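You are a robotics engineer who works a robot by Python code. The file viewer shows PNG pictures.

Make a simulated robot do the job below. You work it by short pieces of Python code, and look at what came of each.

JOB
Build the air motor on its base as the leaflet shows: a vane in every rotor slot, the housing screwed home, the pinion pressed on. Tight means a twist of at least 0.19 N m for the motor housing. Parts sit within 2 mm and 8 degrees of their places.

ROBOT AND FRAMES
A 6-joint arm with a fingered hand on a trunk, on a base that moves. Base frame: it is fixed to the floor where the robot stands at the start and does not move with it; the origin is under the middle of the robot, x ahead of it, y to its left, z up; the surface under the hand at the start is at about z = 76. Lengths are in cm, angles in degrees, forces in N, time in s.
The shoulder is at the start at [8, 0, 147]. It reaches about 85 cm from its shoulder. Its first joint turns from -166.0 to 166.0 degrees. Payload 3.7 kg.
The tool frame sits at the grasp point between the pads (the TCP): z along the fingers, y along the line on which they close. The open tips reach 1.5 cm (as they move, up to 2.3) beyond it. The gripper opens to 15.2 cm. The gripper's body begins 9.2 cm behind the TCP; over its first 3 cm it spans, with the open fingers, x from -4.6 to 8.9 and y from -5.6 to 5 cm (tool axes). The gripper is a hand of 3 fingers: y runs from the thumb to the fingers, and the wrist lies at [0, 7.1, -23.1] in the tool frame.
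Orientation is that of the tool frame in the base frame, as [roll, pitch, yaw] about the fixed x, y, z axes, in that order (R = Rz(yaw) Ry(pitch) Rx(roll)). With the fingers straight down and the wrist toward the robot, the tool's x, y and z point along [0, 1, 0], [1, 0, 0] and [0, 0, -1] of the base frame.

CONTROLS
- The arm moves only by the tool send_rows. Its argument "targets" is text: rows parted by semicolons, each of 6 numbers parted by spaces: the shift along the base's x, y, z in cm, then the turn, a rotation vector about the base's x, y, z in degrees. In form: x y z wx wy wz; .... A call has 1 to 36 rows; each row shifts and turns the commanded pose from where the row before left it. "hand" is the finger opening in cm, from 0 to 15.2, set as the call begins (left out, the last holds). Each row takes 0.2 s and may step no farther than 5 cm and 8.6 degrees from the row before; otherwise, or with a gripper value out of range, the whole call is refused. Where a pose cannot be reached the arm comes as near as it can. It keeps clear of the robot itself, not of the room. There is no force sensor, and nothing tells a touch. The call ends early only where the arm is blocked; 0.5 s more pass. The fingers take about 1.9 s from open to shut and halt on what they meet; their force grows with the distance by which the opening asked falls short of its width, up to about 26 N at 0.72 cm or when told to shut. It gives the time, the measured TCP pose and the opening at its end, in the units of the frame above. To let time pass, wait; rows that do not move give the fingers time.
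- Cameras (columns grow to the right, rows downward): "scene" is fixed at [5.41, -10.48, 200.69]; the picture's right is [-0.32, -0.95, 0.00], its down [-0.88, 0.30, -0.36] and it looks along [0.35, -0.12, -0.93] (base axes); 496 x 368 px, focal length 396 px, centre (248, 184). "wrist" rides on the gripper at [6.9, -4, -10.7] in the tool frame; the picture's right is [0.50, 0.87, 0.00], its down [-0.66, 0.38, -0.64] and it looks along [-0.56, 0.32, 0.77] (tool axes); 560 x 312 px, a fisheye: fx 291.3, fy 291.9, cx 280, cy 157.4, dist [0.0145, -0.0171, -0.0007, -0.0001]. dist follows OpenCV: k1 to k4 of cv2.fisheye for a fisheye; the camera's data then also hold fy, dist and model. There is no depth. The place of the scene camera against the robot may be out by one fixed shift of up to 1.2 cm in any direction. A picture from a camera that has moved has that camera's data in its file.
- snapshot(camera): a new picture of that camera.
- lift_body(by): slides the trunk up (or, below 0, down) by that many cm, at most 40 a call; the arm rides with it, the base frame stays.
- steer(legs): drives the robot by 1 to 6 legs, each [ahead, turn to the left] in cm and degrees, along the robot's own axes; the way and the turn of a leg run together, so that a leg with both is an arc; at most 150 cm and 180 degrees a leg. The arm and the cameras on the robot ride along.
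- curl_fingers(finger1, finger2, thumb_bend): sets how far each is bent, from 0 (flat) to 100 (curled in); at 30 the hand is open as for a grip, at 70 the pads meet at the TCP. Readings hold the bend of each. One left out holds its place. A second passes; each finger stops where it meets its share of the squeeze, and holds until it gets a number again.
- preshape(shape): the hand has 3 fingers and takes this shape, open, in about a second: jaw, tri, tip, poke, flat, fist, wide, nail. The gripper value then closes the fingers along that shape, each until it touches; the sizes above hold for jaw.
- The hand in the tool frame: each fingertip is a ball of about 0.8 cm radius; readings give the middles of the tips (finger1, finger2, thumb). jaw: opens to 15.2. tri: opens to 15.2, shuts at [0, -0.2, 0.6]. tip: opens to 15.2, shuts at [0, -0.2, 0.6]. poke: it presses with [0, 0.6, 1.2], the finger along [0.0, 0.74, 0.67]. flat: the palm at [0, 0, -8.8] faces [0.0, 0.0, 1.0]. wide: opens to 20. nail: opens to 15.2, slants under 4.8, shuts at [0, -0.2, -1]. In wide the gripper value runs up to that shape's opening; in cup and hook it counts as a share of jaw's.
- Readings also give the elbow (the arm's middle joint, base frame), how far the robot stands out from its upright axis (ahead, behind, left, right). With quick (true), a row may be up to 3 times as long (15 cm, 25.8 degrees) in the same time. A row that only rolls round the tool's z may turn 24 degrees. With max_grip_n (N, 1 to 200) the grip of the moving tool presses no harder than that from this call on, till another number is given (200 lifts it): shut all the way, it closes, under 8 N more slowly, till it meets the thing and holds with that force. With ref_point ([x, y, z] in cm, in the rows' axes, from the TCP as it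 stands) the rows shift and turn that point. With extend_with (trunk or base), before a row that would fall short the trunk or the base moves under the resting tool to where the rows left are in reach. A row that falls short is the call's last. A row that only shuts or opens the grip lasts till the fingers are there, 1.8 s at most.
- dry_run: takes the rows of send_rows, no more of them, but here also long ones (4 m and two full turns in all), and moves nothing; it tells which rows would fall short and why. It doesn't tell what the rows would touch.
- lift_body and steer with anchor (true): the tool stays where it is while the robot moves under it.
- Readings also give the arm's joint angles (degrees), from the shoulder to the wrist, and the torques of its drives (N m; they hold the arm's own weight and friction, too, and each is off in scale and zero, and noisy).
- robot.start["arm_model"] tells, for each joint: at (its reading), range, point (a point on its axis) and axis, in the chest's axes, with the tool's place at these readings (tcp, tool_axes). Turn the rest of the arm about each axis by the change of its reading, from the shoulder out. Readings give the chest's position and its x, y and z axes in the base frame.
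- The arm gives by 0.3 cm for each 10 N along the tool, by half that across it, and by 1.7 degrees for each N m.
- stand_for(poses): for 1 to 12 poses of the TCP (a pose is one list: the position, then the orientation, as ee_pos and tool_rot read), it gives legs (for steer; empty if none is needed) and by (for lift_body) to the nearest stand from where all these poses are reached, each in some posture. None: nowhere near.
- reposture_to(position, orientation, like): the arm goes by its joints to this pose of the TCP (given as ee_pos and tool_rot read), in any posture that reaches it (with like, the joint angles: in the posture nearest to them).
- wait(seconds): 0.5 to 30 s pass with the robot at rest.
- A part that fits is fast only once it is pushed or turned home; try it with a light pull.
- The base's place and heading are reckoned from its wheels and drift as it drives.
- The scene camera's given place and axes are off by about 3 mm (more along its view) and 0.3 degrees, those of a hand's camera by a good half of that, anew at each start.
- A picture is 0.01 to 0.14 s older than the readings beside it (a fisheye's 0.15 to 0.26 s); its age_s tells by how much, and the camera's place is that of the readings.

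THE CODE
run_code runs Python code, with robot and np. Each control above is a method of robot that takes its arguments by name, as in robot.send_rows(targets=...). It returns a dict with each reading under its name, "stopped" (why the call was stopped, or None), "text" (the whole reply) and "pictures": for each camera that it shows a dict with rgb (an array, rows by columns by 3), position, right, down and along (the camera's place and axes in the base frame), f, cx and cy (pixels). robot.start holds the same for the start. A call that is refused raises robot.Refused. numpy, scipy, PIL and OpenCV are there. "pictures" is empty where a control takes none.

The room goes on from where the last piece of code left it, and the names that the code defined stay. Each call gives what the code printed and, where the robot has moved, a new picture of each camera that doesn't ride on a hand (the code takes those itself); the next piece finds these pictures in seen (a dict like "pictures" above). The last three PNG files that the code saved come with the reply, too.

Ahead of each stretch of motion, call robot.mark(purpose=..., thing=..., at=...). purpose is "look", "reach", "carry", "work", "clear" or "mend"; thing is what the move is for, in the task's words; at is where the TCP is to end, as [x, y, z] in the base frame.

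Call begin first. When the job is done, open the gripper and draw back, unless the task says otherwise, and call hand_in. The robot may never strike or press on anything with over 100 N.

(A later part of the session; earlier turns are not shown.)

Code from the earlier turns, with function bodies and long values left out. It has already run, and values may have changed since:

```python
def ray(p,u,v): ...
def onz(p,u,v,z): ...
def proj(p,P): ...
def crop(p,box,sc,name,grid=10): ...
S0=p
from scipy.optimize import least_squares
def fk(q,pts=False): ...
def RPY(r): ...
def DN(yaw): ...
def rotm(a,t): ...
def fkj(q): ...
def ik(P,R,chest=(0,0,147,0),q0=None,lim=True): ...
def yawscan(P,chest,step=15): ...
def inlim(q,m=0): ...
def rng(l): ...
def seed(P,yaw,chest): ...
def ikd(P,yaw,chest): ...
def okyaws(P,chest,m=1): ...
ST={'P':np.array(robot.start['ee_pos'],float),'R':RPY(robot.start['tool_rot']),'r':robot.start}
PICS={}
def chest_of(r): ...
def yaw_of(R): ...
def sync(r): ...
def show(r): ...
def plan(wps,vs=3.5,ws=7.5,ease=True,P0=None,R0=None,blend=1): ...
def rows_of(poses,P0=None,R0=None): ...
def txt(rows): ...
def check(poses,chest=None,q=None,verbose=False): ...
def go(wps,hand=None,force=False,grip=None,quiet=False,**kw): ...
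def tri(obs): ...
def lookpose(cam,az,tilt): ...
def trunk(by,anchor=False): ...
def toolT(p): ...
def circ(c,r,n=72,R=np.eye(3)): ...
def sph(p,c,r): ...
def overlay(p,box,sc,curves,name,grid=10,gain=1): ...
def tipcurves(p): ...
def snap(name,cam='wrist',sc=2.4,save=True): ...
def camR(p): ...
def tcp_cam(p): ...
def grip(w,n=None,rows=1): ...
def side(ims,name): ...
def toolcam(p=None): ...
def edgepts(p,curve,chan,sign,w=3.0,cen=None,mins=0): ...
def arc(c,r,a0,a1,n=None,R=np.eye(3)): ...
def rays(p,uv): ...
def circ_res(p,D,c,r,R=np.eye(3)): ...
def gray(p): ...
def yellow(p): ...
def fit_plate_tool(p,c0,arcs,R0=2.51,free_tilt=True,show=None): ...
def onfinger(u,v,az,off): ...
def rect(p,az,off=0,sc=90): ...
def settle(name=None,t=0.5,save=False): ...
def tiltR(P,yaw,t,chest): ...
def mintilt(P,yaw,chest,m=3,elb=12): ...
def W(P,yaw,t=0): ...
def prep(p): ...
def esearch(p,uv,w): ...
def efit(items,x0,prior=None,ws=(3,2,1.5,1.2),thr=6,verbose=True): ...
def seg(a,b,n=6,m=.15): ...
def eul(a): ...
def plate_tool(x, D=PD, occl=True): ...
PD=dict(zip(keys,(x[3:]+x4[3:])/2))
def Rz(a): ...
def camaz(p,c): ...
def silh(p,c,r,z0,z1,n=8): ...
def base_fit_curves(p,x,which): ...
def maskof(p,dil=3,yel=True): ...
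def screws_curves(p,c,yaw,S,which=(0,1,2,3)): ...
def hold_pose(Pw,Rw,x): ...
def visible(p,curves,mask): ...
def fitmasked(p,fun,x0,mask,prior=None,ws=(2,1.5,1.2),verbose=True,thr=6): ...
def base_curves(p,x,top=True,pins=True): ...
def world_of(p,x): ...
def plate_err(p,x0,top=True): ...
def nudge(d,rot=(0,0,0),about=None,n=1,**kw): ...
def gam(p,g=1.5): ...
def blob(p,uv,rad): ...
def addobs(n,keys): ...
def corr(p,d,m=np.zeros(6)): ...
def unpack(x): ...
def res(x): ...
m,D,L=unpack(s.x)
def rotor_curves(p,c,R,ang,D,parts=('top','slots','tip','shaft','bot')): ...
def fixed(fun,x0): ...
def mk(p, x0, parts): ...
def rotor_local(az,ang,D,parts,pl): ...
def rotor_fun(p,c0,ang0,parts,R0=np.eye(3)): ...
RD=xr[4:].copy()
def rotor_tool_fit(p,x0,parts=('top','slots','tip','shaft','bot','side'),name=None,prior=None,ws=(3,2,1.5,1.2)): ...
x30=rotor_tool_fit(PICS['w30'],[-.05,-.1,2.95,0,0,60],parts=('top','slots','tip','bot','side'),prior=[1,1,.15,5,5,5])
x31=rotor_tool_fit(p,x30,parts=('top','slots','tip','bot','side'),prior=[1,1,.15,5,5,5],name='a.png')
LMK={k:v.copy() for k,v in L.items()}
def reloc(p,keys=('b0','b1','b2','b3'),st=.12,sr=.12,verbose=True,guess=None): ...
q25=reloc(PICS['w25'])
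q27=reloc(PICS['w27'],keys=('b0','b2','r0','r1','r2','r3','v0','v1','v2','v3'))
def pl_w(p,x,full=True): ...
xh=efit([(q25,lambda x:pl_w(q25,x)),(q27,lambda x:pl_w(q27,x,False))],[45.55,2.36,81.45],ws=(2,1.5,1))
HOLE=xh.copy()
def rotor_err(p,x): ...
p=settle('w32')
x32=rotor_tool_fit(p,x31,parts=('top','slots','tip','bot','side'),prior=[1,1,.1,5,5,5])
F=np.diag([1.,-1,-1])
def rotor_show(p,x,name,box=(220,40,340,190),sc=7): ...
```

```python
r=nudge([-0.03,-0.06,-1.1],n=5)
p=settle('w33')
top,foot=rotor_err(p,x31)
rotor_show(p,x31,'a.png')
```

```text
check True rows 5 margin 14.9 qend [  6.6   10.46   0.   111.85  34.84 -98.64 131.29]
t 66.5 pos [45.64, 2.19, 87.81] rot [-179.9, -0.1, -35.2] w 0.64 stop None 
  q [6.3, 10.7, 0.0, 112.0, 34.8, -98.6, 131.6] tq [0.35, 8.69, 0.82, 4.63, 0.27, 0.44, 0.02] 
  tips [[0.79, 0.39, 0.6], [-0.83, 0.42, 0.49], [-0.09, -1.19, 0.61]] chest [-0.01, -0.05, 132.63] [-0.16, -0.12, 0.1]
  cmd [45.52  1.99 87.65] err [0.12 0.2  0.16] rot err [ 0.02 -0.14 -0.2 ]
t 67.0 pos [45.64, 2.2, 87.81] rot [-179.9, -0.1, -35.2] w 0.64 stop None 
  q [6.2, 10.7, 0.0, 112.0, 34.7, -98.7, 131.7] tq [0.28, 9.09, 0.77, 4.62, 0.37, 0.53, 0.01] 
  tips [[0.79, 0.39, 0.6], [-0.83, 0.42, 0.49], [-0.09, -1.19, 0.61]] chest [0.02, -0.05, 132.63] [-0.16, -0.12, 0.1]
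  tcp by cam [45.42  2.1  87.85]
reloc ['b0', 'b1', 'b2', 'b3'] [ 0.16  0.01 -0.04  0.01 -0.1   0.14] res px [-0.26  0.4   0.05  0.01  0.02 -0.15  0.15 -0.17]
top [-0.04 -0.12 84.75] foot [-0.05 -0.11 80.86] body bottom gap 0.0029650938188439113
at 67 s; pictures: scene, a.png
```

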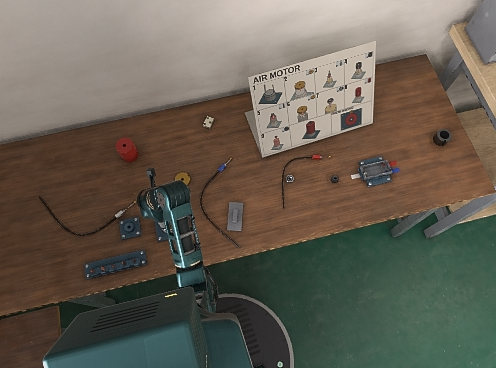

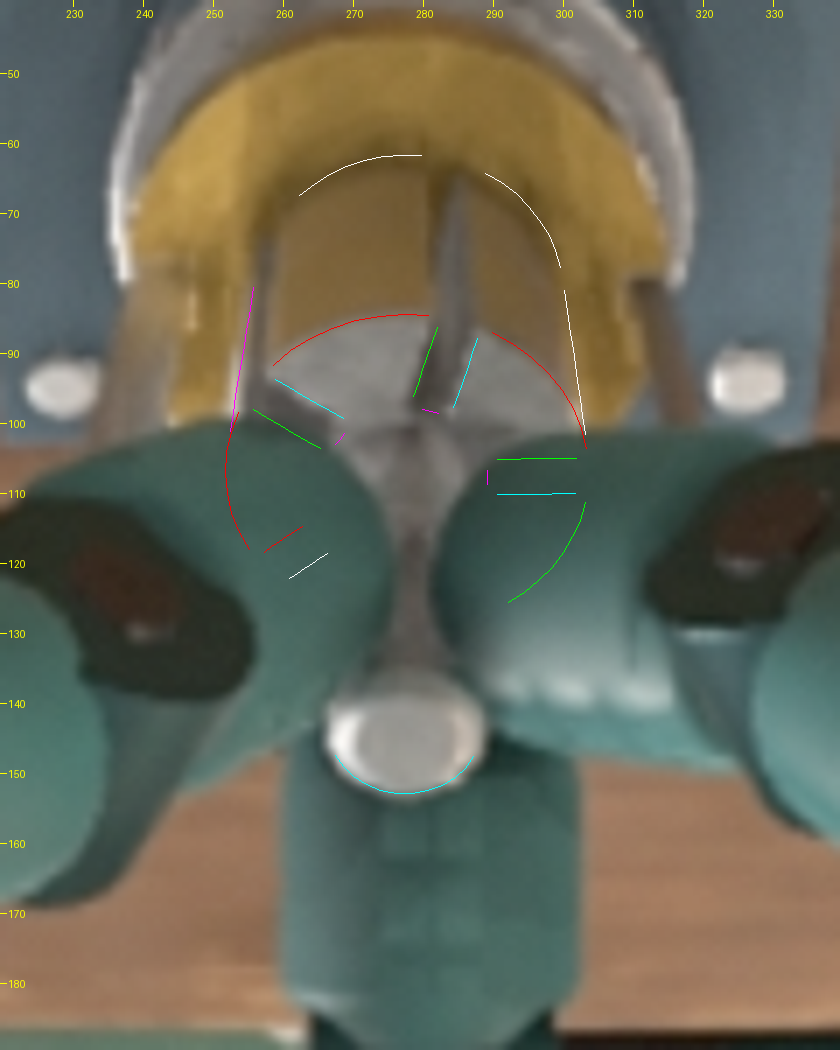

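```python
r=nudge([0.04,0.1,-0.15])
robot.mark(purpose='clear',thing='rotor',at=[45.5,2.2,92])
r=grip(3.0)
r=go([(ST['P']+[0,0,4.5],-35)],hand=8.0,vs=1.5)
p=settle('w34')
q=reloc(p);c0=np.array([*HOLE[:2],84.75]);f=rotor_fun(q,c0,-94,('top','slots','tip','shaft','side'))
xq,g=fitmasked(q,lambda x:f(x[:3],eul([x[4],x[5],0]),x[3],RD),[*c0,-94,0,0],maskof(p,2,False),thr=4)
overlay(q,(220,10,340,130),8,g(xq),'a.png',gain=1.2)
S=S0
print('leg foot',onz(S,395,236,0),onz(S,428,236,0))
print('cyl top',onz(S,443.7,135.3,79.45),'groove',onz(S,444.5,141,79.45),'bottom',onz(S,439.5,138.5,76.1))
print('cyl tri',tri([(S0,443.7,135.3),('w2',559-(515+(1462-1140)/12-.5),311-(195+250/12-.5))]))
gv=onz(PICS['w2'],559-(515+(1537-1140)/12-.5),311-(195+330/12-.5),79.45);cc=onz(PICS['w2'],559-(515+(1462-1140)/12-.5),311-(195+250/12-.5),79.45);print(gv,cc,np.degrees(np.arctan2(*(gv-cc)[1::-1])))
CYL=np.array([45.3,-95.8,79.3])
for park in [(4,-58,-86),(0,-66,-90),(0,-72,-90),(-3,-76,-92),(0,-72,-45),(3,-68,-60)]:
    for yaw in (20,35,50):
        best=None
        for cz in range(120,146):
            q_,e=ikd(CYL,yaw,(park[0],park[1],cz,park[2]))
            if e<.05 and q_[3]>14:
                m=min(q_[5]+115,(q_[3]-14)/3)
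                if best is None or m>best[0]: best=(round(m,1),cz,q_)
        print(park,yaw,best)
```

```text
check True rows 1 margin 16.8 qend [  6.35  10.4    0.   111.5   34.7  -98.19 131.23]
t 67.8 pos [45.63, 2.17, 87.84] rot [-179.9, -0.2, -35.2] w 0.66 stop None 
  q [6.1, 10.8, 0.0, 111.8, 34.6, -98.5, 131.7] tq [0.83, 8.75, 0.85, 3.82, 0.32, 0.47, -0.06] 
  tips [[0.79, 0.39, 0.6], [-0.83, 0.42, 0.49], [-0.09, -1.19, 0.61]] chest [-0.04, -0.06, 132.63] [-0.16, -0.12, 0.1]
  cmd [45.56  2.09 87.5 ] err [0.07 0.08 0.34] rot err [-0.03 -0.22 -0.2 ]
t 69.2 pos [45.64, 2.12, 87.64] rot [180.0, -0.1, -35.2] w 3.05 stop None 
  q [6.1, 10.7, 0.0, 111.6, 34.6, -98.3, 131.5] tq [0.31, 8.8, 0.88, 5.05, 0.46, 0.48, 0.08] 
  tips [[2.02, 1.2, 0.64], [-1.93, 1.15, 0.65], [-0.04, -2.42, 0.63]] chest [0.03, -0.06, 132.63] [-0.16, -0.12, 0.1]
check True rows 4 margin 9.1 qend [   6.34   14.09    0.    117.27   35.86 -105.92  136.83]
t 70.3 pos [45.59, 2.19, 92.28] rot [-179.9, -0.2, -35.2] w 7.94 stop None 
  q [6.0, 14.4, 0.0, 117.8, 35.8, -106.3, 137.4] tq [0.24, 9.76, 0.81, 4.24, 0.44, 0.46, 0.11] 
  tips [[4.2, 2.37, 0.62], [-4.1, 2.4, 0.64], [0.0, -4.73, 0.62]] chest [0.03, -0.06, 132.63] [-0.16, -0.12, 0.1]
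  cmd [45.56  2.09 92.  ] err [0.03 0.1  0.28] rot err [-0.03 -0.22 -0.2 ]
t 70.8 pos [45.59, 2.2, 92.25] rot [180.0, -0.1, -35.2] w 7.94 stop None 
  q [6.0, 14.4, 0.0, 117.7, 35.8, -106.3, 137.4] tq [0.22, 9.47, 0.8, 4.33, 0.42, 0.54, 0.05] 
  tips [[4.2, 2.37, 0.62], [-4.1, 2.4, 0.64], [0.0, -4.73, 0.62]] chest [0.03, -0.06, 132.63] [-0.16, -0.12, 0.1]
  tcp by cam [45.4   2.25 92.18]
reloc ['b2', 'b3'] [ 0.13 -0.03  0.03 -0.01 -0.04  0.03] res px [-0.09  0.06  0.11 -0.09]
fit [45.528, 2.312, 84.709, -93.728, -0.436, 0.207] 
  sd [0.024, 0.004, 0.057, 0.232, 0.168, 0.265] rms 0.32 n 134
leg foot [ 27.82 -98.64   0.  ] [  22.29 -114.83    0.  ]
cyl top [ 45.62 -95.75  79.45] groove [ 43.57 -94.92  79.45] bottom [ 46.08 -96.07  76.1 ]
cyl tri (array([ 45.41, -95.73,  79.42]), array([0.21, 0.21]))
[ 43.21 -94.79  79.45] [ 45.17 -95.53  79.45] 159.19783107681454
(4, -58, -86) 20 (np.float64(-1.5), 124, array([ -45.81,   59.03,    0.  ,   22.99,   20.91, -116.49,   33.36]))
(4, -58, -86) 35 (np.float64(-7.2), 122, array([ -47.52,   61.06,    0.  ,   22.96,   12.47, -122.22,   19.52]))
(4, -58, -86) 50 (np.float64(-10.1), 121, array([ -49.33,   61.91,    0.  ,   23.29,    2.61, -125.13,    4.06]))
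(0, -66, -90) 20 (np.float64(2.8), 126, array([ -59.2 ,   55.79,    0.  ,   25.64,   26.03, -112.23,   42.46]))
(0, -66, -90) 35 (np.float64(-2.3), 124, array([ -60.79,   59.49,    0.  ,   21.98,   18.34, -117.3 ,   28.96]))
(0, -66, -90) 50 (np.float64(-8.8), 122, array([ -62.55,   60.36,    0.  ,   24.53,    9.67, -123.82,   15.1 ]))
(0, -72, -90) 20 (np.float64(5.7), 131, array([ -64.81,   47.99,    0.  ,   31.05,   28.36, -107.58,   46.53]))
(0, -72, -90) 35 (np.float64(2.6), 130, array([ -66.37,   53.32,    0.  ,   21.86,   20.79, -109.55,   32.27]))
(0, -72, -90) 50 (np.float64(-2.4), 128, array([ -68.14,   53.63,    0.  ,   25.82,   13.02, -117.4 ,   20.16]))
(-3, -76, -92) 20 (np.float64(5.8), 128, array([ -72.11,   51.07,    0.  ,   31.32,   31.21, -107.89,   53.05]))
(-3, -76, -92) 35 (np.float64(1.2), 126, array([ -73.51,   55.39,    0.  ,   26.51,   24.7 , -113.8 ,   40.07]))
(-3, -76, -92) 50 (np.float64(-4.5), 124, array([ -75.15,   58.28,    0.  ,   24.65,   16.87, -119.5 ,   26.63]))
(0, -72, -45) 20 (np.float64(6.7), 136, array([ -14.49,   38.7 ,    0.  ,   38.51,   25.49, -108.31,   40.78]))
(0, -72, -45) 35 (np.float64(5.2), 136, array([ -16.29,   43.1 ,    0.  ,   29.59,   17.49, -108.8 ,   26.52]))
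(0, -72, -45) 50 (np.float64(2.0), 135, array([ -18.27,   44.05,    0.  ,   29.99,    9.22, -113.02,   13.87]))
(3, -68, -60) 20 (np.float64(6.4), 136, array([ -25.95,   39.95,    0.  ,   36.03,   23.46, -108.62,   36.94]))
(3, -68, -60) 35 (np.float64(4.3), 136, array([ -27.81,   44.44,    0.  ,   26.79,   15.21, -108.33,   22.74]))
(3, -68, -60) 50 (np.float64(2.2), 135, array([ -29.82,   44.72,    0.  ,   28.6 ,    6.83, -112.76,   10.21]))
at 71 s; pictures: scene, a.png
```

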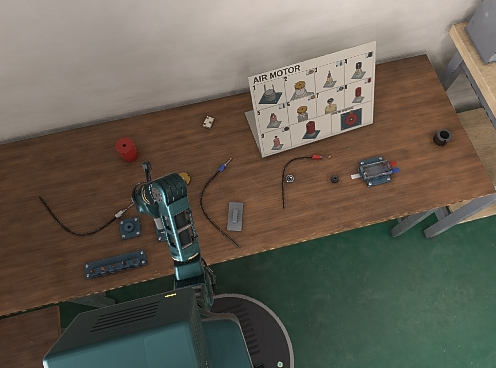

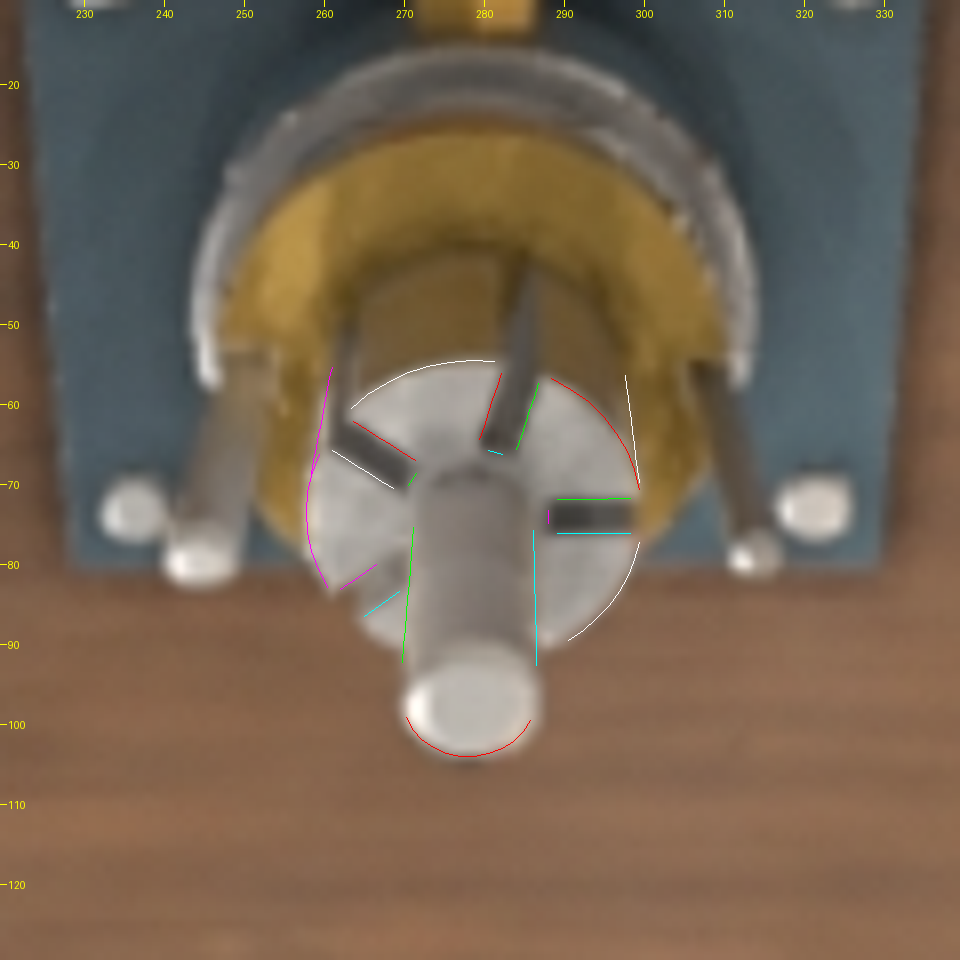

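```python
def steer(legs,anchor=False):
    r=robot.steer(legs=legs,anchor=True) if anchor else robot.steer(legs=legs)
    sync(r);show(r);print('  stands out',r['stands out'],'elbow',r['elbow']);return r
robot.mark(purpose='reach',thing='cylinder',at=[45.3,-95.8,79.5])
r=steer([[0,-88]],anchor=True)
print(r['text'][:300])
s=snap('s4','scene',save=False);print({k:v for k,v in s.items() if k not in('rgb','r')})
p=snap('w35')
```

```text
t 83.6 pos [45.47, 2.73, 92.27] rot [179.9, -0.1, -34.6] w 7.94 stop None 
  q [-94.3, 25.6, 0.0, 99.1, 28.8, -94.9, 141.7] tq [0.1, 12.11, 0.78, 5.16, 0.34, 0.57, 0.11] 
  tips [[4.2, 2.37, 0.62], [-4.1, 2.4, 0.64], [0.0, -4.73, 0.62]] chest [0.04, -0.05, 132.63] [-0.1, -0.42, -87.4]
  stands out [26.8, 26.8, 56.6, 30.4] elbow [18.13, -6.01, 103.08]
clock: 83.6
ee_pos: [45.47, 2.73, 92.27]
tool_rot: [179.9, -0.1, -34.6]
gripper_width: 7.94
shape: jaw
bend: [49.0, 49.0, 49.0]
fingertips: [[4.2, 2.37, 0.62], [-4.1, 2.4, 0.64], [0.0, -4.73, 0.62]]
joint angles: [-94.3, 25.6, 0.0, 99.1, 28.8, -94.9, 141.7]
joint torques: [0.1, 12.11, 0.78, 5.16, 0.
{'position': array([  5.41, -10.48, 200.69]), 'right': array([-0.32, -0.95,  0.  ]), 'down': array([-0.88,  0.3 , -0.36]), 'along': array([ 0.35, -0.12, -0.93]), 'f': 395.5, 'cx': 248.0, 'cy': 184.0, 'age_s': 0.081}
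at 84 s; pictures: scene, w35.png
```

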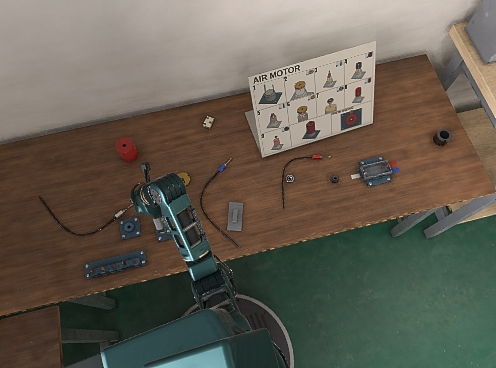

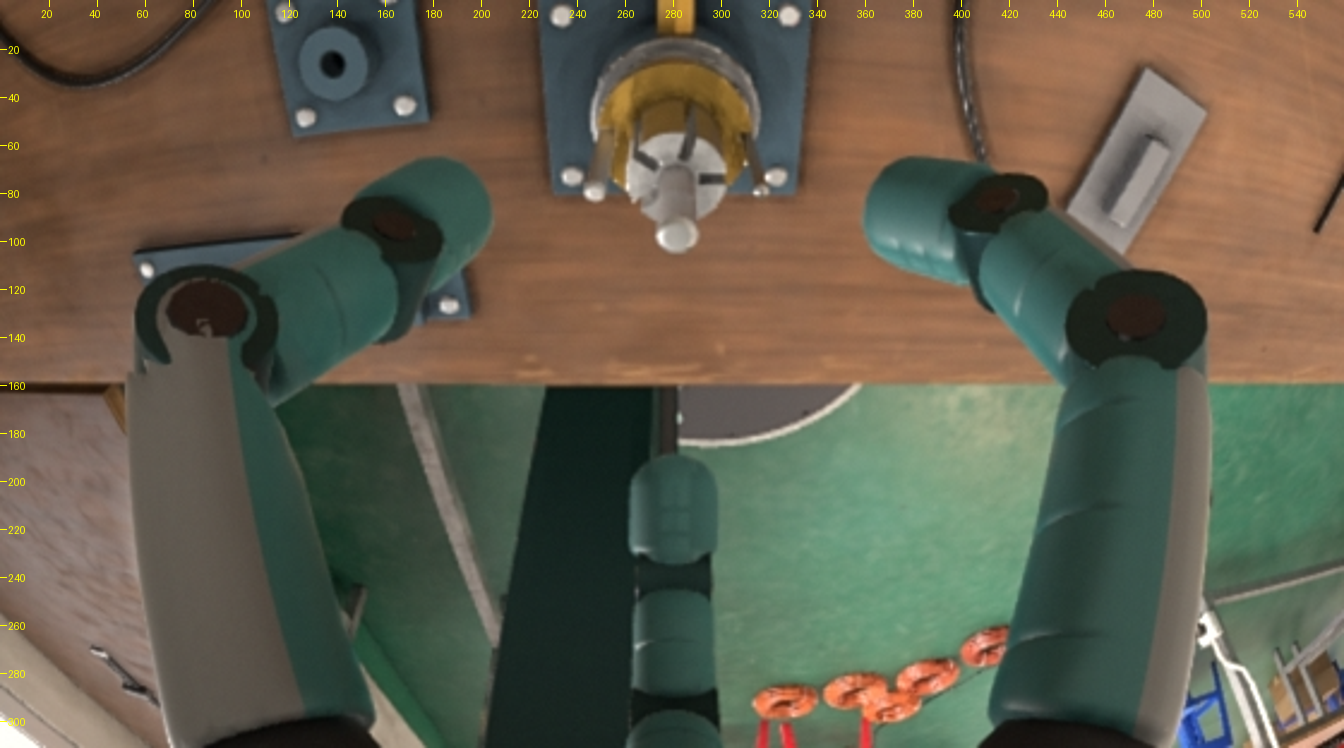

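```python
r=steer([[70,0]])
ch=chest_of(r)
for yaw in (10,24,39):
    for z in (79.3,84,88): print(yaw,z,*ikd([45.3,-95.8,z],yaw,ch))
p=snap('w36')
```

```text
t 87.6 pos [48.14, -68.89, 92.33] rot [179.9, -0.1, -35.7] w 7.94 stop None 
  q [-94.3, 25.6, 0.0, 99.1, 28.8, -94.9, 141.8] tq [0.07, 12.63, 0.8, 4.88, 0.25, 0.52, 0.09] 
  tips [[4.2, 2.37, 0.62], [-4.1, 2.4, 0.64], [0.0, -4.73, 0.62]] chest [2.48, -70.58, 132.62] [2.66, -71.3, -88.6]
  stands out [26.8, 26.8, 56.6, 30.4] elbow [20.55, -77.02, 103.32]
10 79.3 [ -59.72   39.47    0.     44.67   31.91 -108.86   54.91] 0.00023341801974899172
10 84 [ -59.72   37.79    0.     58.2    34.8  -118.77   62.03] 6.442155673954177e-05
10 88 [ -59.72   38.19    0.     66.14   37.91 -125.49   67.86] 6.254242201750694e-05
24 79.3 [ -61.1    43.8     0.     36.04   25.39 -111.1    41.05] 0.00010926824171418721
24 84 [ -61.1    40.84    0.     52.35   28.49 -123.01   47.83] 0.00032846456764629866
24 88 [ -61.1    40.82    0.     61.06   31.77 -130.54   53.28] 0.00031491520992103187
39 79.3 [ -62.84   48.97    0.     25.18   17.01 -110.5    25.97] 0.0007839384273404959
39 84 [ -62.84   43.59    0.     46.93   19.8  -126.04   31.81] 3.239918897296988e-05
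39 88 [ -62.84   43.11    0.     56.57   22.62 -134.58   36.16] 1.3034987663545017e-05
at 88 s; pictures: scene, w36.png
```

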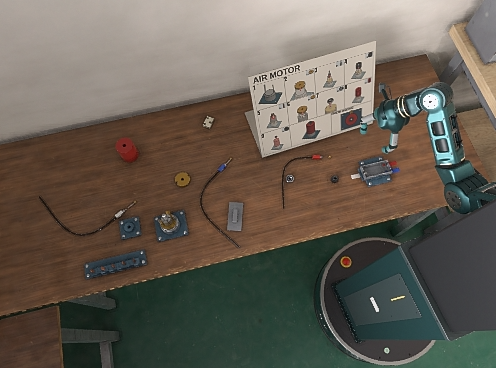

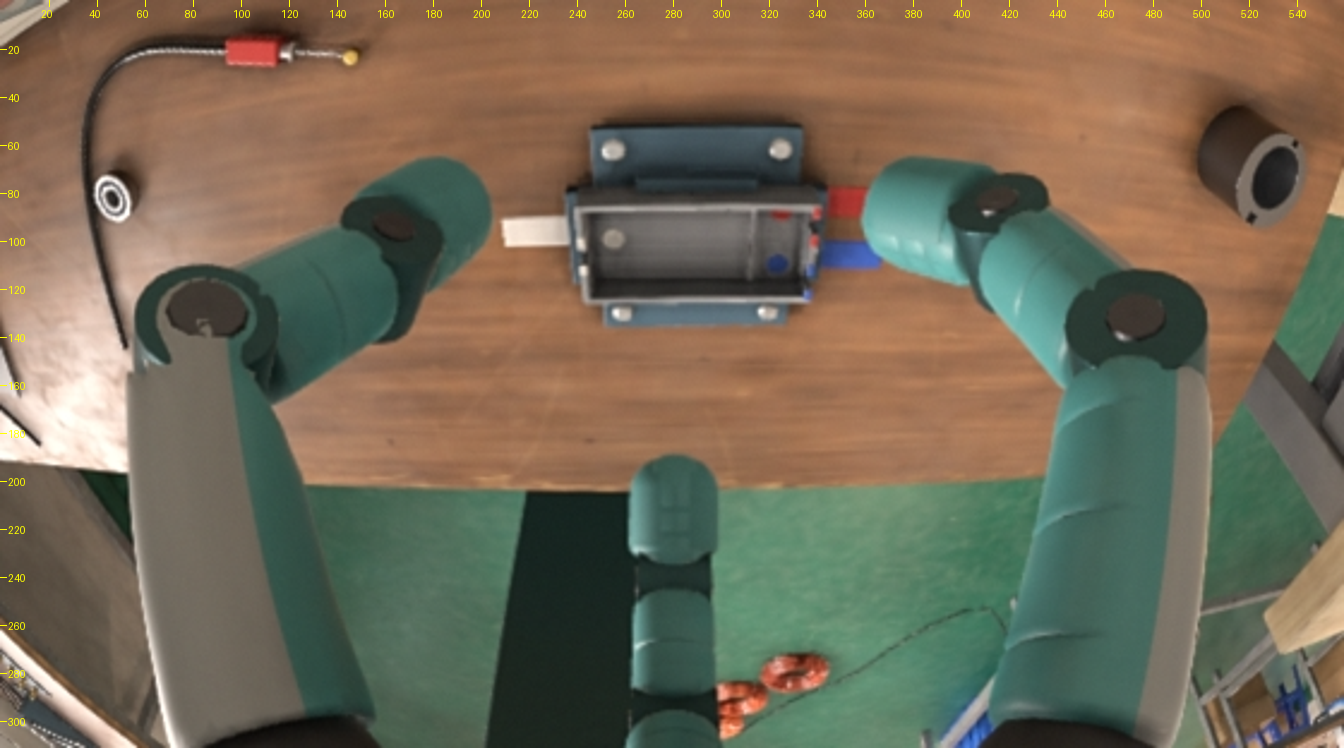

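```python
p=PICS['w36']
print('bearing',onz(p,46.8,82.2,76.85))
crop(gam(p,1.6),(490,35,555,105),14,'a.png',grid=5)
```

```text
bearing [ 48.56 -40.66  76.85]
at 88 s; pictures: a.png
```

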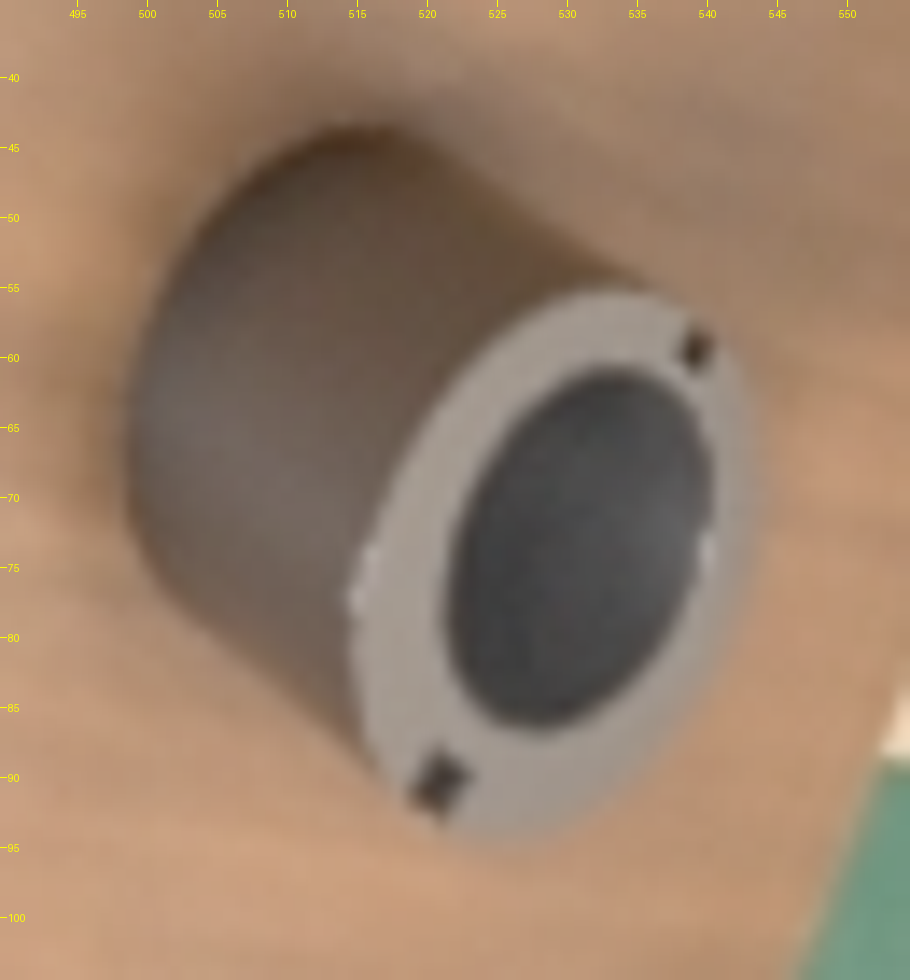

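```python
zt=79.45
c=onz(p,529.3,74.8,zt);g1=onz(p,520.8,90.5,zt);g2=onz(p,539,59.5,zt);print(c,g1,g2,np.degrees(np.arctan2(*(g1-g2)[1::-1])))
def cylw(p,x):
    c=np.array([x[0],x[1],zt]);az=camaz(p,c);a=160
    return [arc(c,x[2],a+15,a+165),arc(c,x[2],a+195,a+345),circ(c+[x[3],x[4],0],x[5],48),arc(c-[0,0,x[6]],x[2],az-70,az+70)]
xc=efit([(p,lambda x:cylw(p,x))],[c[0],c[1],2.5,0,-.15,1.62,3.35],ws=(2,1.5,1.2),thr=4)
print('bore offset az',np.degrees(np.arctan2(xc[4],xc[3])),np.hypot(xc[3],xc[4]))
overlay(p,(490,35,555,105),12,cylw(p,xc),'a.png',gain=1.5)
```

```text
[ 45.27 -96.67  79.45] [ 43.2  -95.95  79.45] [ 47.29 -97.72  79.45] 156.563068570365
fit [45.186, -96.839, 2.536, 0.212, -0.101, 1.674, 3.429] 
  sd [0.005, 0.006, 0.004, 0.008, 0.01, 0.005, 0.011] rms 0.17 n 156
bore offset az -25.56280013878114 0.23479570683155945
at 88 s; pictures: a.png
```

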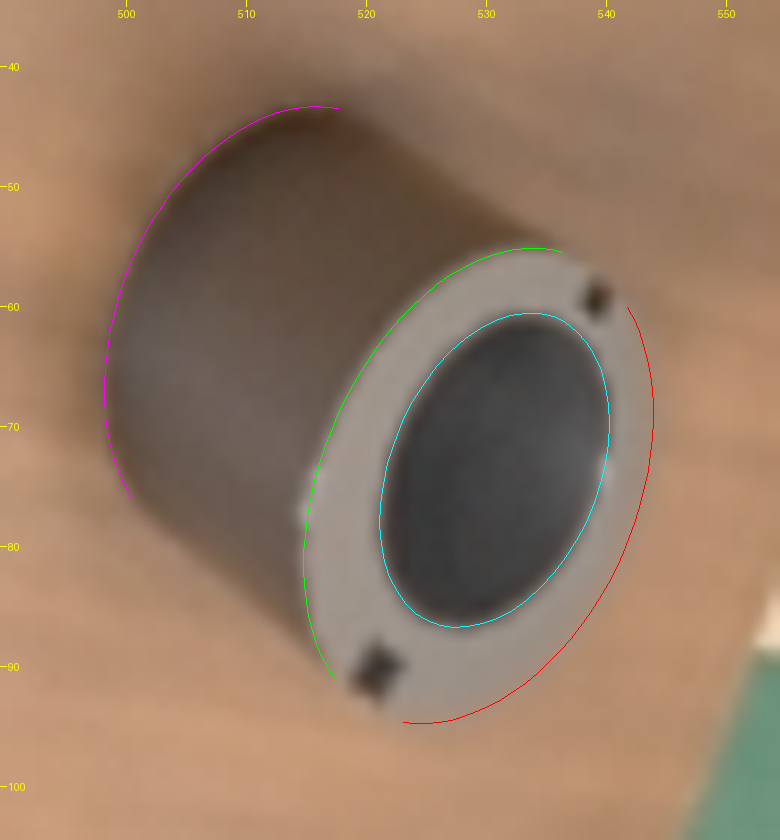

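```python
for z in (76,85,92,100): print(z,onz(S0,450,27,z),onz(S0,495,108,z),'| w2',onz(PICS['w2'],559-1282/2.5,311-292/2.5,z),onz(PICS['w2'],559-1398/2.5,311-352/2.5,z),'| w36',onz(p,527,257,z))
C0=np.array([45.17,-96.75])
wps=[((47,-80,89),-30),((45.5,-93,85.5),-15),((*C0,83),-3)]
check(plan(wps));check(plan(wps+[((*C0,79.0),24)]))
```

```text
76 [  89.47 -124.78   76.  ] [  50.71 -121.53   76.  ] | w2 [  88.92 -172.73   76.  ] [  62.52 -170.16   76.  ] | w36 [ -11.98 -135.75   76.  ]
85 [  83.4  -116.53   85.  ] [  47.44 -113.51   85.  ] | w2 [  73.16 -133.33   85.  ] [  54.65 -131.53   85.  ] | w36 [  10.57 -113.79   85.  ]
92 [  78.69 -110.12   92.  ] [  44.9  -107.28   92.  ] | w2 [  60.89 -102.69   92.  ] [  48.52 -101.48   92.  ] | w36 [ 28.11 -96.72  92.  ]
100 [  73.29 -102.78  100.  ] [  41.99 -100.16  100.  ] | w2 [ 46.88 -67.66 100.  ] [ 41.52 -67.14 100.  ] | w36 [ 48.15 -77.2  100.  ]
check True rows 10 margin 2.9 qend [ -57.67   35.58    0.     60.18   37.8  -112.12   71.6 ]
check True rows 14 margin 2.2 qend [ -60.1    45.79    0.     31.23   24.43 -108.96   38.84]
at 88 s; pictures: none, as the robot has not moved
```

```python
robot.mark(purpose='reach',thing='cylinder',at=[45.17,-96.75,79.0])
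r=go(wps,hand=7.0)
p=settle('w37')
crop(gam(p,1.5),(200,30,360,180),7,'a.png')
```

```text
check True rows 10 margin 2.9 qend [ -57.67   35.58    0.     60.18   37.8  -112.12   71.6 ]
t 90.1 pos [45.02, -96.68, 82.99] rot [-179.8, 0.0, -3.1] w 6.94 stop None 
  q [-57.6, 34.9, 0.0, 61.5, 38.2, -112.5, 72.2] tq [0.34, 13.57, 0.79, 4.83, 0.64, -0.16, 0.12] 
  tips [[3.89, 2.24, 0.71], [-3.73, 2.1, 0.6], [0.02, -4.28, 0.71]] chest [2.45, -70.82, 132.6] [2.66, -71.3, -88.6]
  cmd [ 45.17 -96.75  83.  ] err [-0.15  0.07 -0.01] rot err [ 0.2  -0.01 -0.1 ]
t 90.6 pos [45.02, -96.69, 82.97] rot [-179.8, 0.0, -3.1] w 6.94 stop None 
  q [-57.6, 34.8, 0.0, 61.5, 38.2, -112.5, 72.3] tq [0.11, 14.65, 0.83, 4.67, 0.58, -0.04, 0.12] 
  tips [[3.89, 2.24, 0.71], [-3.73, 2.1, 0.6], [0.02, -4.28, 0.71]] chest [2.46, -70.82, 132.6] [2.66, -71.3, -88.6]
  tcp by cam [ 44.9  -96.64  82.87]
at 91 s; pictures: scene, a.png
```

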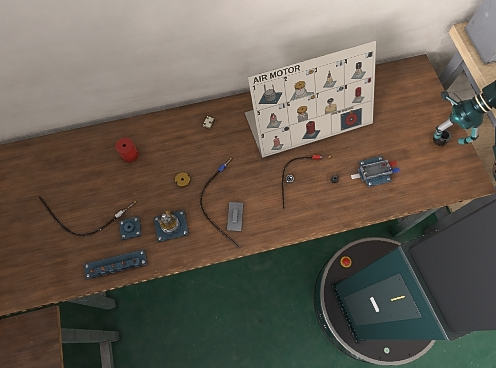

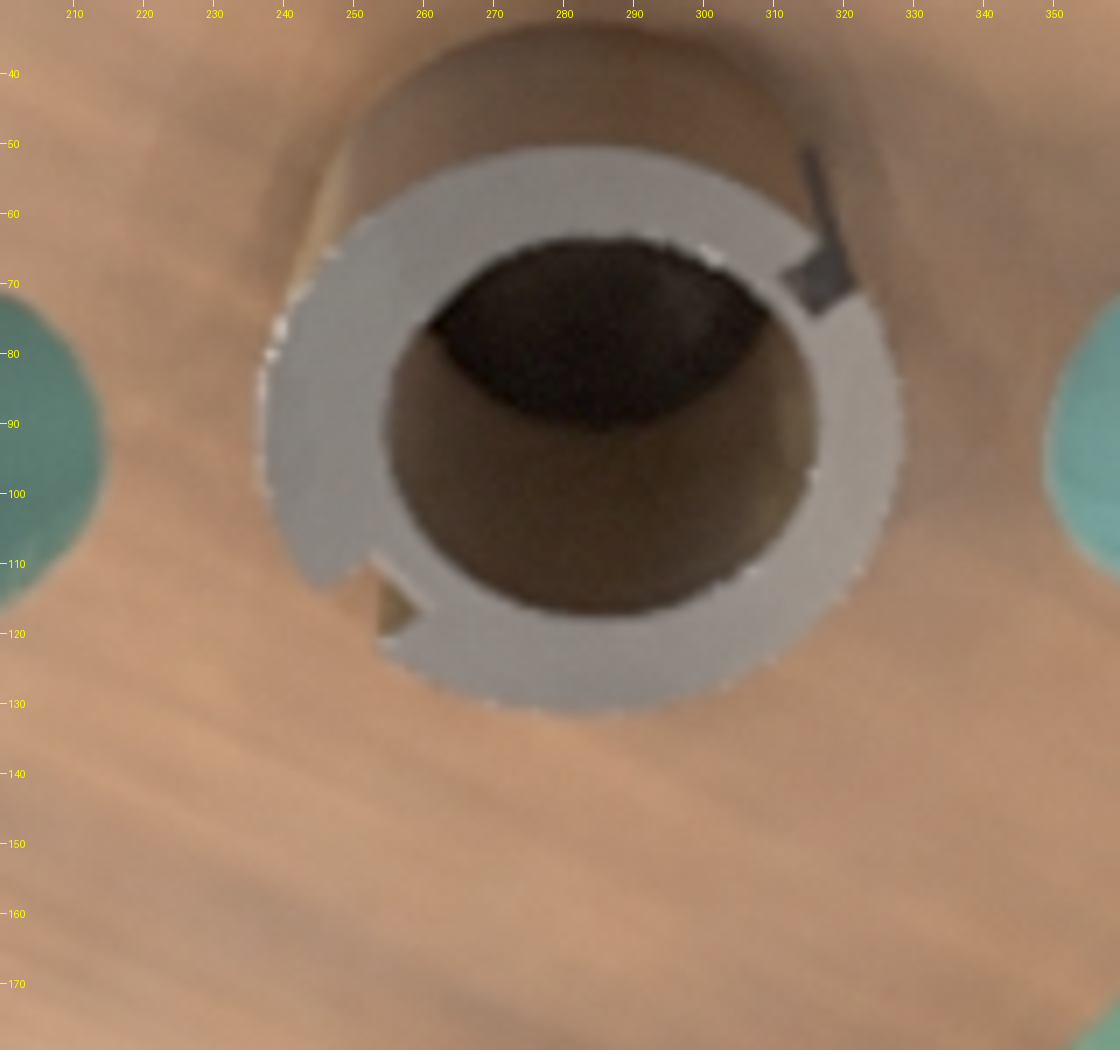

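```python
CD=dict(R=2.51,B=1.66,e=.23,H=3.35,ww=.34,wr=1.88,nw=.23,nr=2.08)
def cyl_tool(x,D=CD,x0=None,bot=True):
    """x: top centre, tilt, azimuth of the wide groove in the tool frame"""
    R=eul([x[3],x[4],0])@Rz(x[5]);c=np.array(x[:3]);a0=(x if x0 is None else x0)[5]
    C=[arc([0,0,0],D['R'],12,170,40),arc([0,0,0],D['R'],190,348,40),circ([-D['e'],0,0],D['B'],48)]
    for s in(1,-1): C+=[seg([D['wr'],s*D['ww'],0],[2.45,s*D['ww'],0]),seg([-D['nr'],s*D['nw'],0],[-2.45,s*D['nw'],0])]
    C+=[seg([D['wr'],-D['ww'],0],[D['wr'],D['ww'],0]),seg([-D['nr'],-D['nw'],0],[-D['nr'],D['nw'],0])]
    if bot: C.append(arc([0,0,D['H']],D['R'],-30-a0-45,-30-a0+45,20))
    return [k@R.T+c for k in C]
t=toolcam(p);P,R=tcp_cam(p);c=R.T@(np.array([45.1,-96.75,79.55])-P);x0=[*c,0,0,-3.1-156.6];print(c)
x37=efit([(t,lambda x:cyl_tool([*x[:3],0,0,x[3]],dict(CD,B=x[4],e=x[5],H=x[6]),x0))],[*c,x0[5],1.66,.23,3.35],ws=(4,2,1.5,1.2))
CD.update(B=x37[4],e=x37[5],H=x37[6]);print('world',P+R@x37[:3],'groove az',-3.1-x37[3])
d=R@np.r_[x37[:2],0]
tgt=ST['P']+[d[0],d[1],0];tgt[2]=79.0
r=go([(tgt,24)],vs=1.0)
p=settle('w38');t=toolcam(p);x0=[0,0,-.5,0,0,24-156.6]
x38=efit([(t,lambda x:cyl_tool(x,CD,x0))],x0,ws=(5,3,2,1.5,1.2))
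overlay(t,(200,40,360,200),6,cyl_tool(x38,CD,x0),'a.png',gain=1.4)
```

```text
[0.21 0.11 3.32]
fit [0.159, 0.147, 3.516, -158.131, 1.663, 0.18, 3.77] 
  sd [0.028, 0.023, 0.062, 0.361, 0.022, 0.027, 0.124] rms 0.50 n 45
world [ 45.05 -96.78  79.36] groove az 155.03139835694802
check True rows 6 margin 2.2 qend [ -60.27   46.33    0.     30.15   24.45 -108.4    38.77]
t 92.2 pos [45.28, -96.91, 78.88] rot [-179.9, 0.2, 24.1] w 6.94 stop None 
  q [-60.1, 46.2, 0.0, 30.3, 24.3, -108.5, 38.7] tq [-0.06, 15.79, 0.95, 4.01, 0.3, -0.28, 0.03] 
  tips [[3.89, 2.24, 0.71], [-3.73, 2.1, 0.6], [0.02, -4.28, 0.71]] chest [2.44, -70.81, 132.6] [2.66, -71.3, -88.6]
  cmd [ 45.32 -96.91  79.  ] err [-0.04 -0.   -0.12] rot err [0.01 0.22 0.1 ]
t 92.7 pos [45.29, -96.92, 78.88] rot [-179.9, 0.2, 24.0] w 6.94 stop None 
  q [-60.1, 46.2, 0.0, 30.3, 24.3, -108.5, 38.8] tq [0.27, 15.17, 0.81, 4.3, 0.42, -0.36, 0.08] 
  tips [[3.89, 2.24, 0.71], [-3.73, 2.1, 0.6], [0.02, -4.28, 0.71]] chest [2.45, -70.82, 132.6] [2.66, -71.3, -88.6]
  tcp by cam [ 45.22 -97.05  78.9 ]
fit [-0.121, 0.006, -0.369, 3.849, 8.861, -140.986] 
  sd [0.011, 0.016, 0.02, 0.368, 0.221, 0.551] rms 0.48 n 84
at 93 s; pictures: scene, a.png
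```

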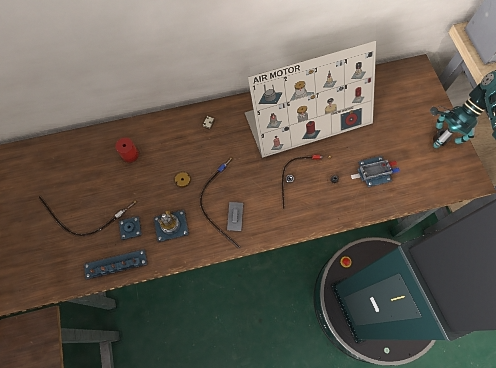

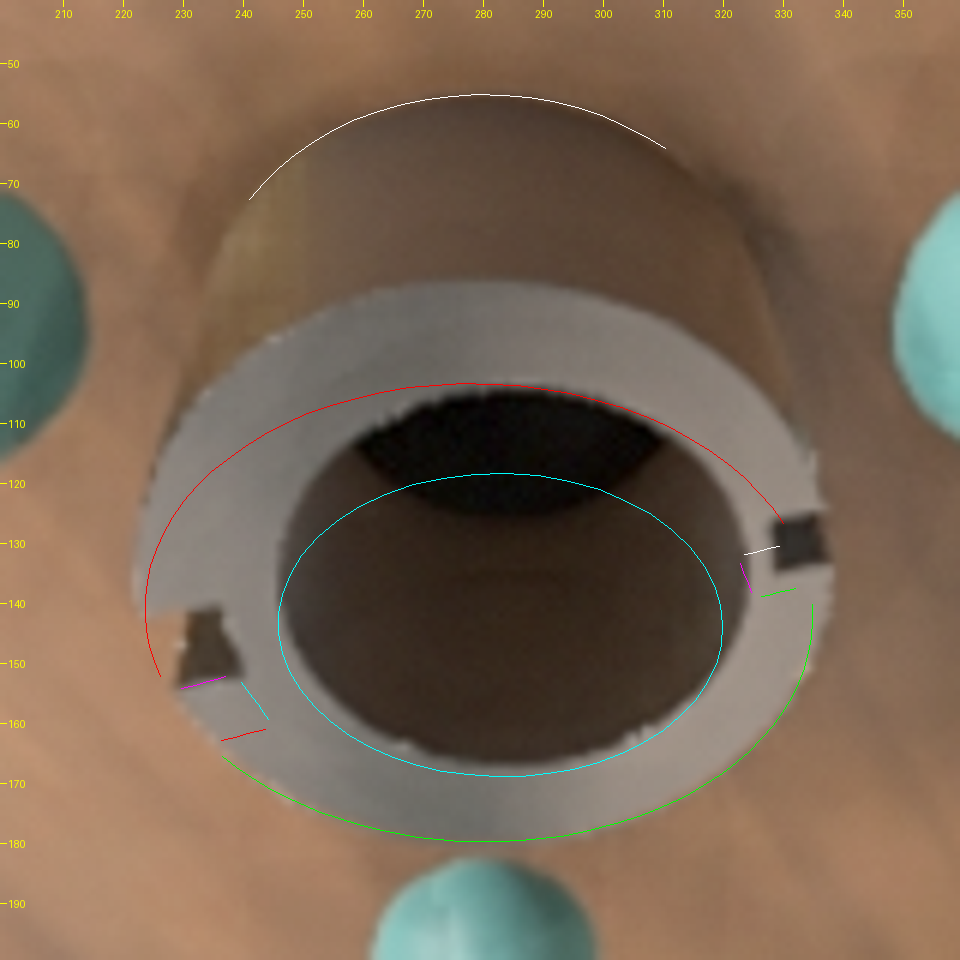

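```python
def cyl_init(t,g1,g2,z):
    a=onz(t,*g1,z);b=onz(t,*g2,z);u=(a-b)/np.linalg.norm(a-b);c=a-u*2.2
    print('groove distance',np.linalg.norm(a-b));return [*c,0,0,np.degrees(np.arctan2(u[1],u[0]))]
CD.update(B=1.66,e=.23,H=3.35)
xa=cyl_init(toolcam(PICS['w37']),(251.5,115.5),(316.5,69),3.4);xb_=cyl_init(t,(232,147.3),(333,130),-.6)
t37=toolcam(PICS['w37'])
def DD(x): return dict(CD,B=x[8],e=x[9],H=x[10],ww=x[11],wr=x[12],nw=x[13],nr=x[14])
xx=efit([(t37,lambda x:cyl_tool([*x[:3],0,0,x[3]],DD(x),xa)),(t,lambda x:cyl_tool([*x[4:7],0,0,x[7]],DD(x),xb_))],[*xa[:3],xa[5],*xb_[:3],xb_[5],1.66,.23,3.35,.34,1.88,.23,2.08],ws=(3,2,1.5,1.2))
CD=DD(xx);x38=np.r_[xx[4:7],0,0,xx[7]]
overlay(t,(200,40,360,200),6,cyl_tool(x38,CD,xb_),'a.png',gain=1.4)
P,R=tcp_cam(p);print(R@np.r_[x38[:2],0])
```

```text
groove distance 4.535874774989695
groove distance 4.4850534607760775
fit [0.53, -0.167, 3.482, -159.402, 0.439, -0.259, -0.592, -132.235, 1.683, 0.214, 3.471, 0.33, 1.92, 0.231, 2.085] 
  sd [0.006, 0.005, 0.015, 0.132, 0.006, 0.005, 0.01, 0.121, 0.003, 0.004, 0.017, 0.006, 0.008, 0.004, 0.007] rms 0.33 n 361
[ 0.3   0.42 -0.  ]
at 93 s; pictures: a.png
```

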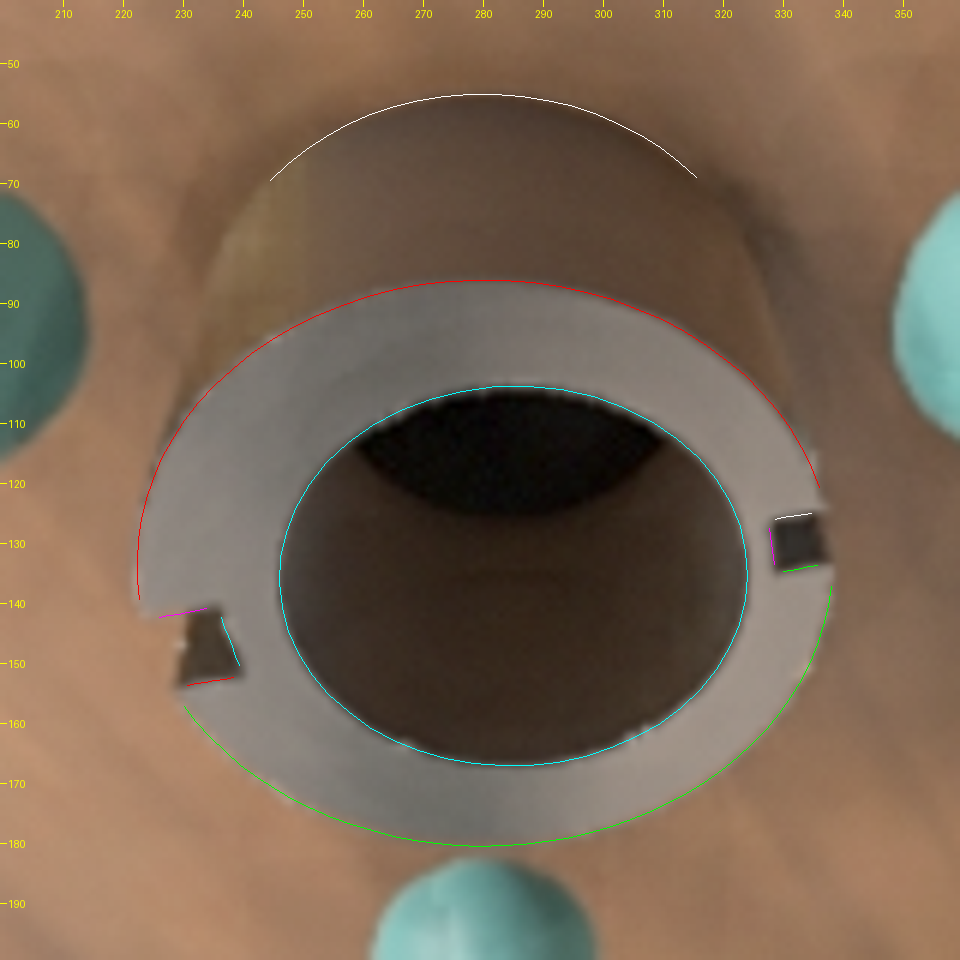

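```python
r=nudge([0.3,0.42,0.05],hand=5.9)
r=grip(0,18)
p=settle('w39');t=toolcam(p);x0=[0,0,-.55,0,0,x38[5]]
def cyl_fit(p,x0,name=None,bot=True,ws=(3,2,1.5,1.2)):
    t=toolcam(p);x,g=fitmasked(t,lambda x:cyl_tool(x,CD,x0,bot),x0,maskof(p,2,False),ws=ws)
    if name: overlay(t,(200,40,360,200),6,g(x),name,gain=1.4)
    return x
x39=cyl_fit(p,x0)
robot.mark(purpose='carry',thing='cylinder',at=[45.57,2.36,93])
P=ST['P'].copy()
r=go([(P+[0,0,0.9],24),(P+[0,0,4],-4)],vs=1.0)
p=settle('w40');x40=cyl_fit(p,x39,'a.png')
```

```text
check True rows 1 margin 7.0 qend [ -60.84   46.64    0.     29.62   24.72 -107.96   39.2 ]
t 93.3 pos [45.5, -96.56, 78.95] rot [180.0, 0.2, 24.0] w 6.02 stop None 
  q [-60.6, 46.6, 0.0, 29.6, 24.5, -108.0, 39.2] tq [-0.09, 15.97, 0.99, 3.7, 0.48, -0.35, 0.08] 
  tips [[3.25, 1.85, 0.64], [-3.25, 1.88, 0.64], [-0.01, -3.94, 0.61]] chest [2.46, -70.81, 132.6] [2.66, -71.3, -88.6]
  cmd [ 45.62 -96.49  79.05] err [-0.12 -0.07 -0.1 ] rot err [-0.08  0.18  0.  ]
t 94.0 pos [45.46, -96.52, 78.96] rot [-179.9, 0.2, 24.0] w 4.97 stop None 
  q [-60.6, 46.6, 0.0, 29.7, 24.5, -108.1, 39.2] tq [0.41, 16.01, 0.76, 4.25, 0.44, -0.16, 0.01] 
  tips [[2.99, 1.74, 0.56], [-2.68, 1.44, 0.52], [0.02, -3.39, 0.58]] chest [2.43, -70.8, 132.6] [2.66, -71.3, -88.6]
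t 94.5 pos [45.52, -96.53, 78.9] rot [-179.9, 0.2, 24.0] w 4.77 stop None 
  q [-60.6, 46.6, 0.0, 29.5, 24.5, -108.0, 39.1] tq [0.28, 17.21, 0.83, 4.1, 0.54, -0.41, 0.02] 
  tips [[2.66, 1.65, 0.46], [-2.42, 1.45, 0.55], [0.02, -3.1, 0.65]] chest [2.48, -70.83, 132.59] [2.66, -71.3, -88.6]
  tcp by cam [ 45.38 -96.55  78.82]
fit [0.119, -0.007, -0.587, -0.267, 0.23, -132.545] 
  sd [0.005, 0.004, 0.009, 0.154, 0.106, 0.163] rms 0.31 n 164
check True rows 6 margin 1.9 qend [ -58.39   35.62    0.     60.29   38.2  -111.18   73.14]
t 96.1 pos [45.55, -96.44, 82.9] rot [-179.8, 0.3, -3.9] w 4.75 stop None 
  q [-58.2, 35.7, 0.0, 59.9, 38.2, -111.3, 73.0] tq [-0.23, 15.92, 0.89, 5.06, 0.67, -0.06, 0.04] 
  tips [[2.66, 1.65, 0.46], [-2.42, 1.45, 0.55], [0.02, -3.1, 0.65]] chest [2.47, -70.84, 132.6] [2.66, -71.3, -88.6]
  cmd [ 45.62 -96.49  83.05] err [-0.07  0.05 -0.15] rot err [0.22 0.29 0.1 ]
t 96.6 pos [45.56, -96.43, 82.89] rot [-179.8, 0.3, -3.8] w 4.75 stop None 
  q [-58.2, 35.7, 0.0, 59.8, 38.2, -111.3, 72.9] tq [0.28, 15.86, 0.79, 5.22, 0.74, -0.14, 0.05] 
  tips [[2.66, 1.65, 0.46], [-2.42, 1.45, 0.55], [0.02, -3.1, 0.65]] chest [2.47, -70.84, 132.6] [2.66, -71.3, -88.6]
  tcp by cam [ 45.48 -96.4   82.99]
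fit [0.128, -0.002, -0.594, -0.531, -0.123, -132.532] 
  sd [0.005, 0.004, 0.008, 0.127, 0.1, 0.15] rms 0.29 n 157
at 97 s; pictures: scene, a.png
```

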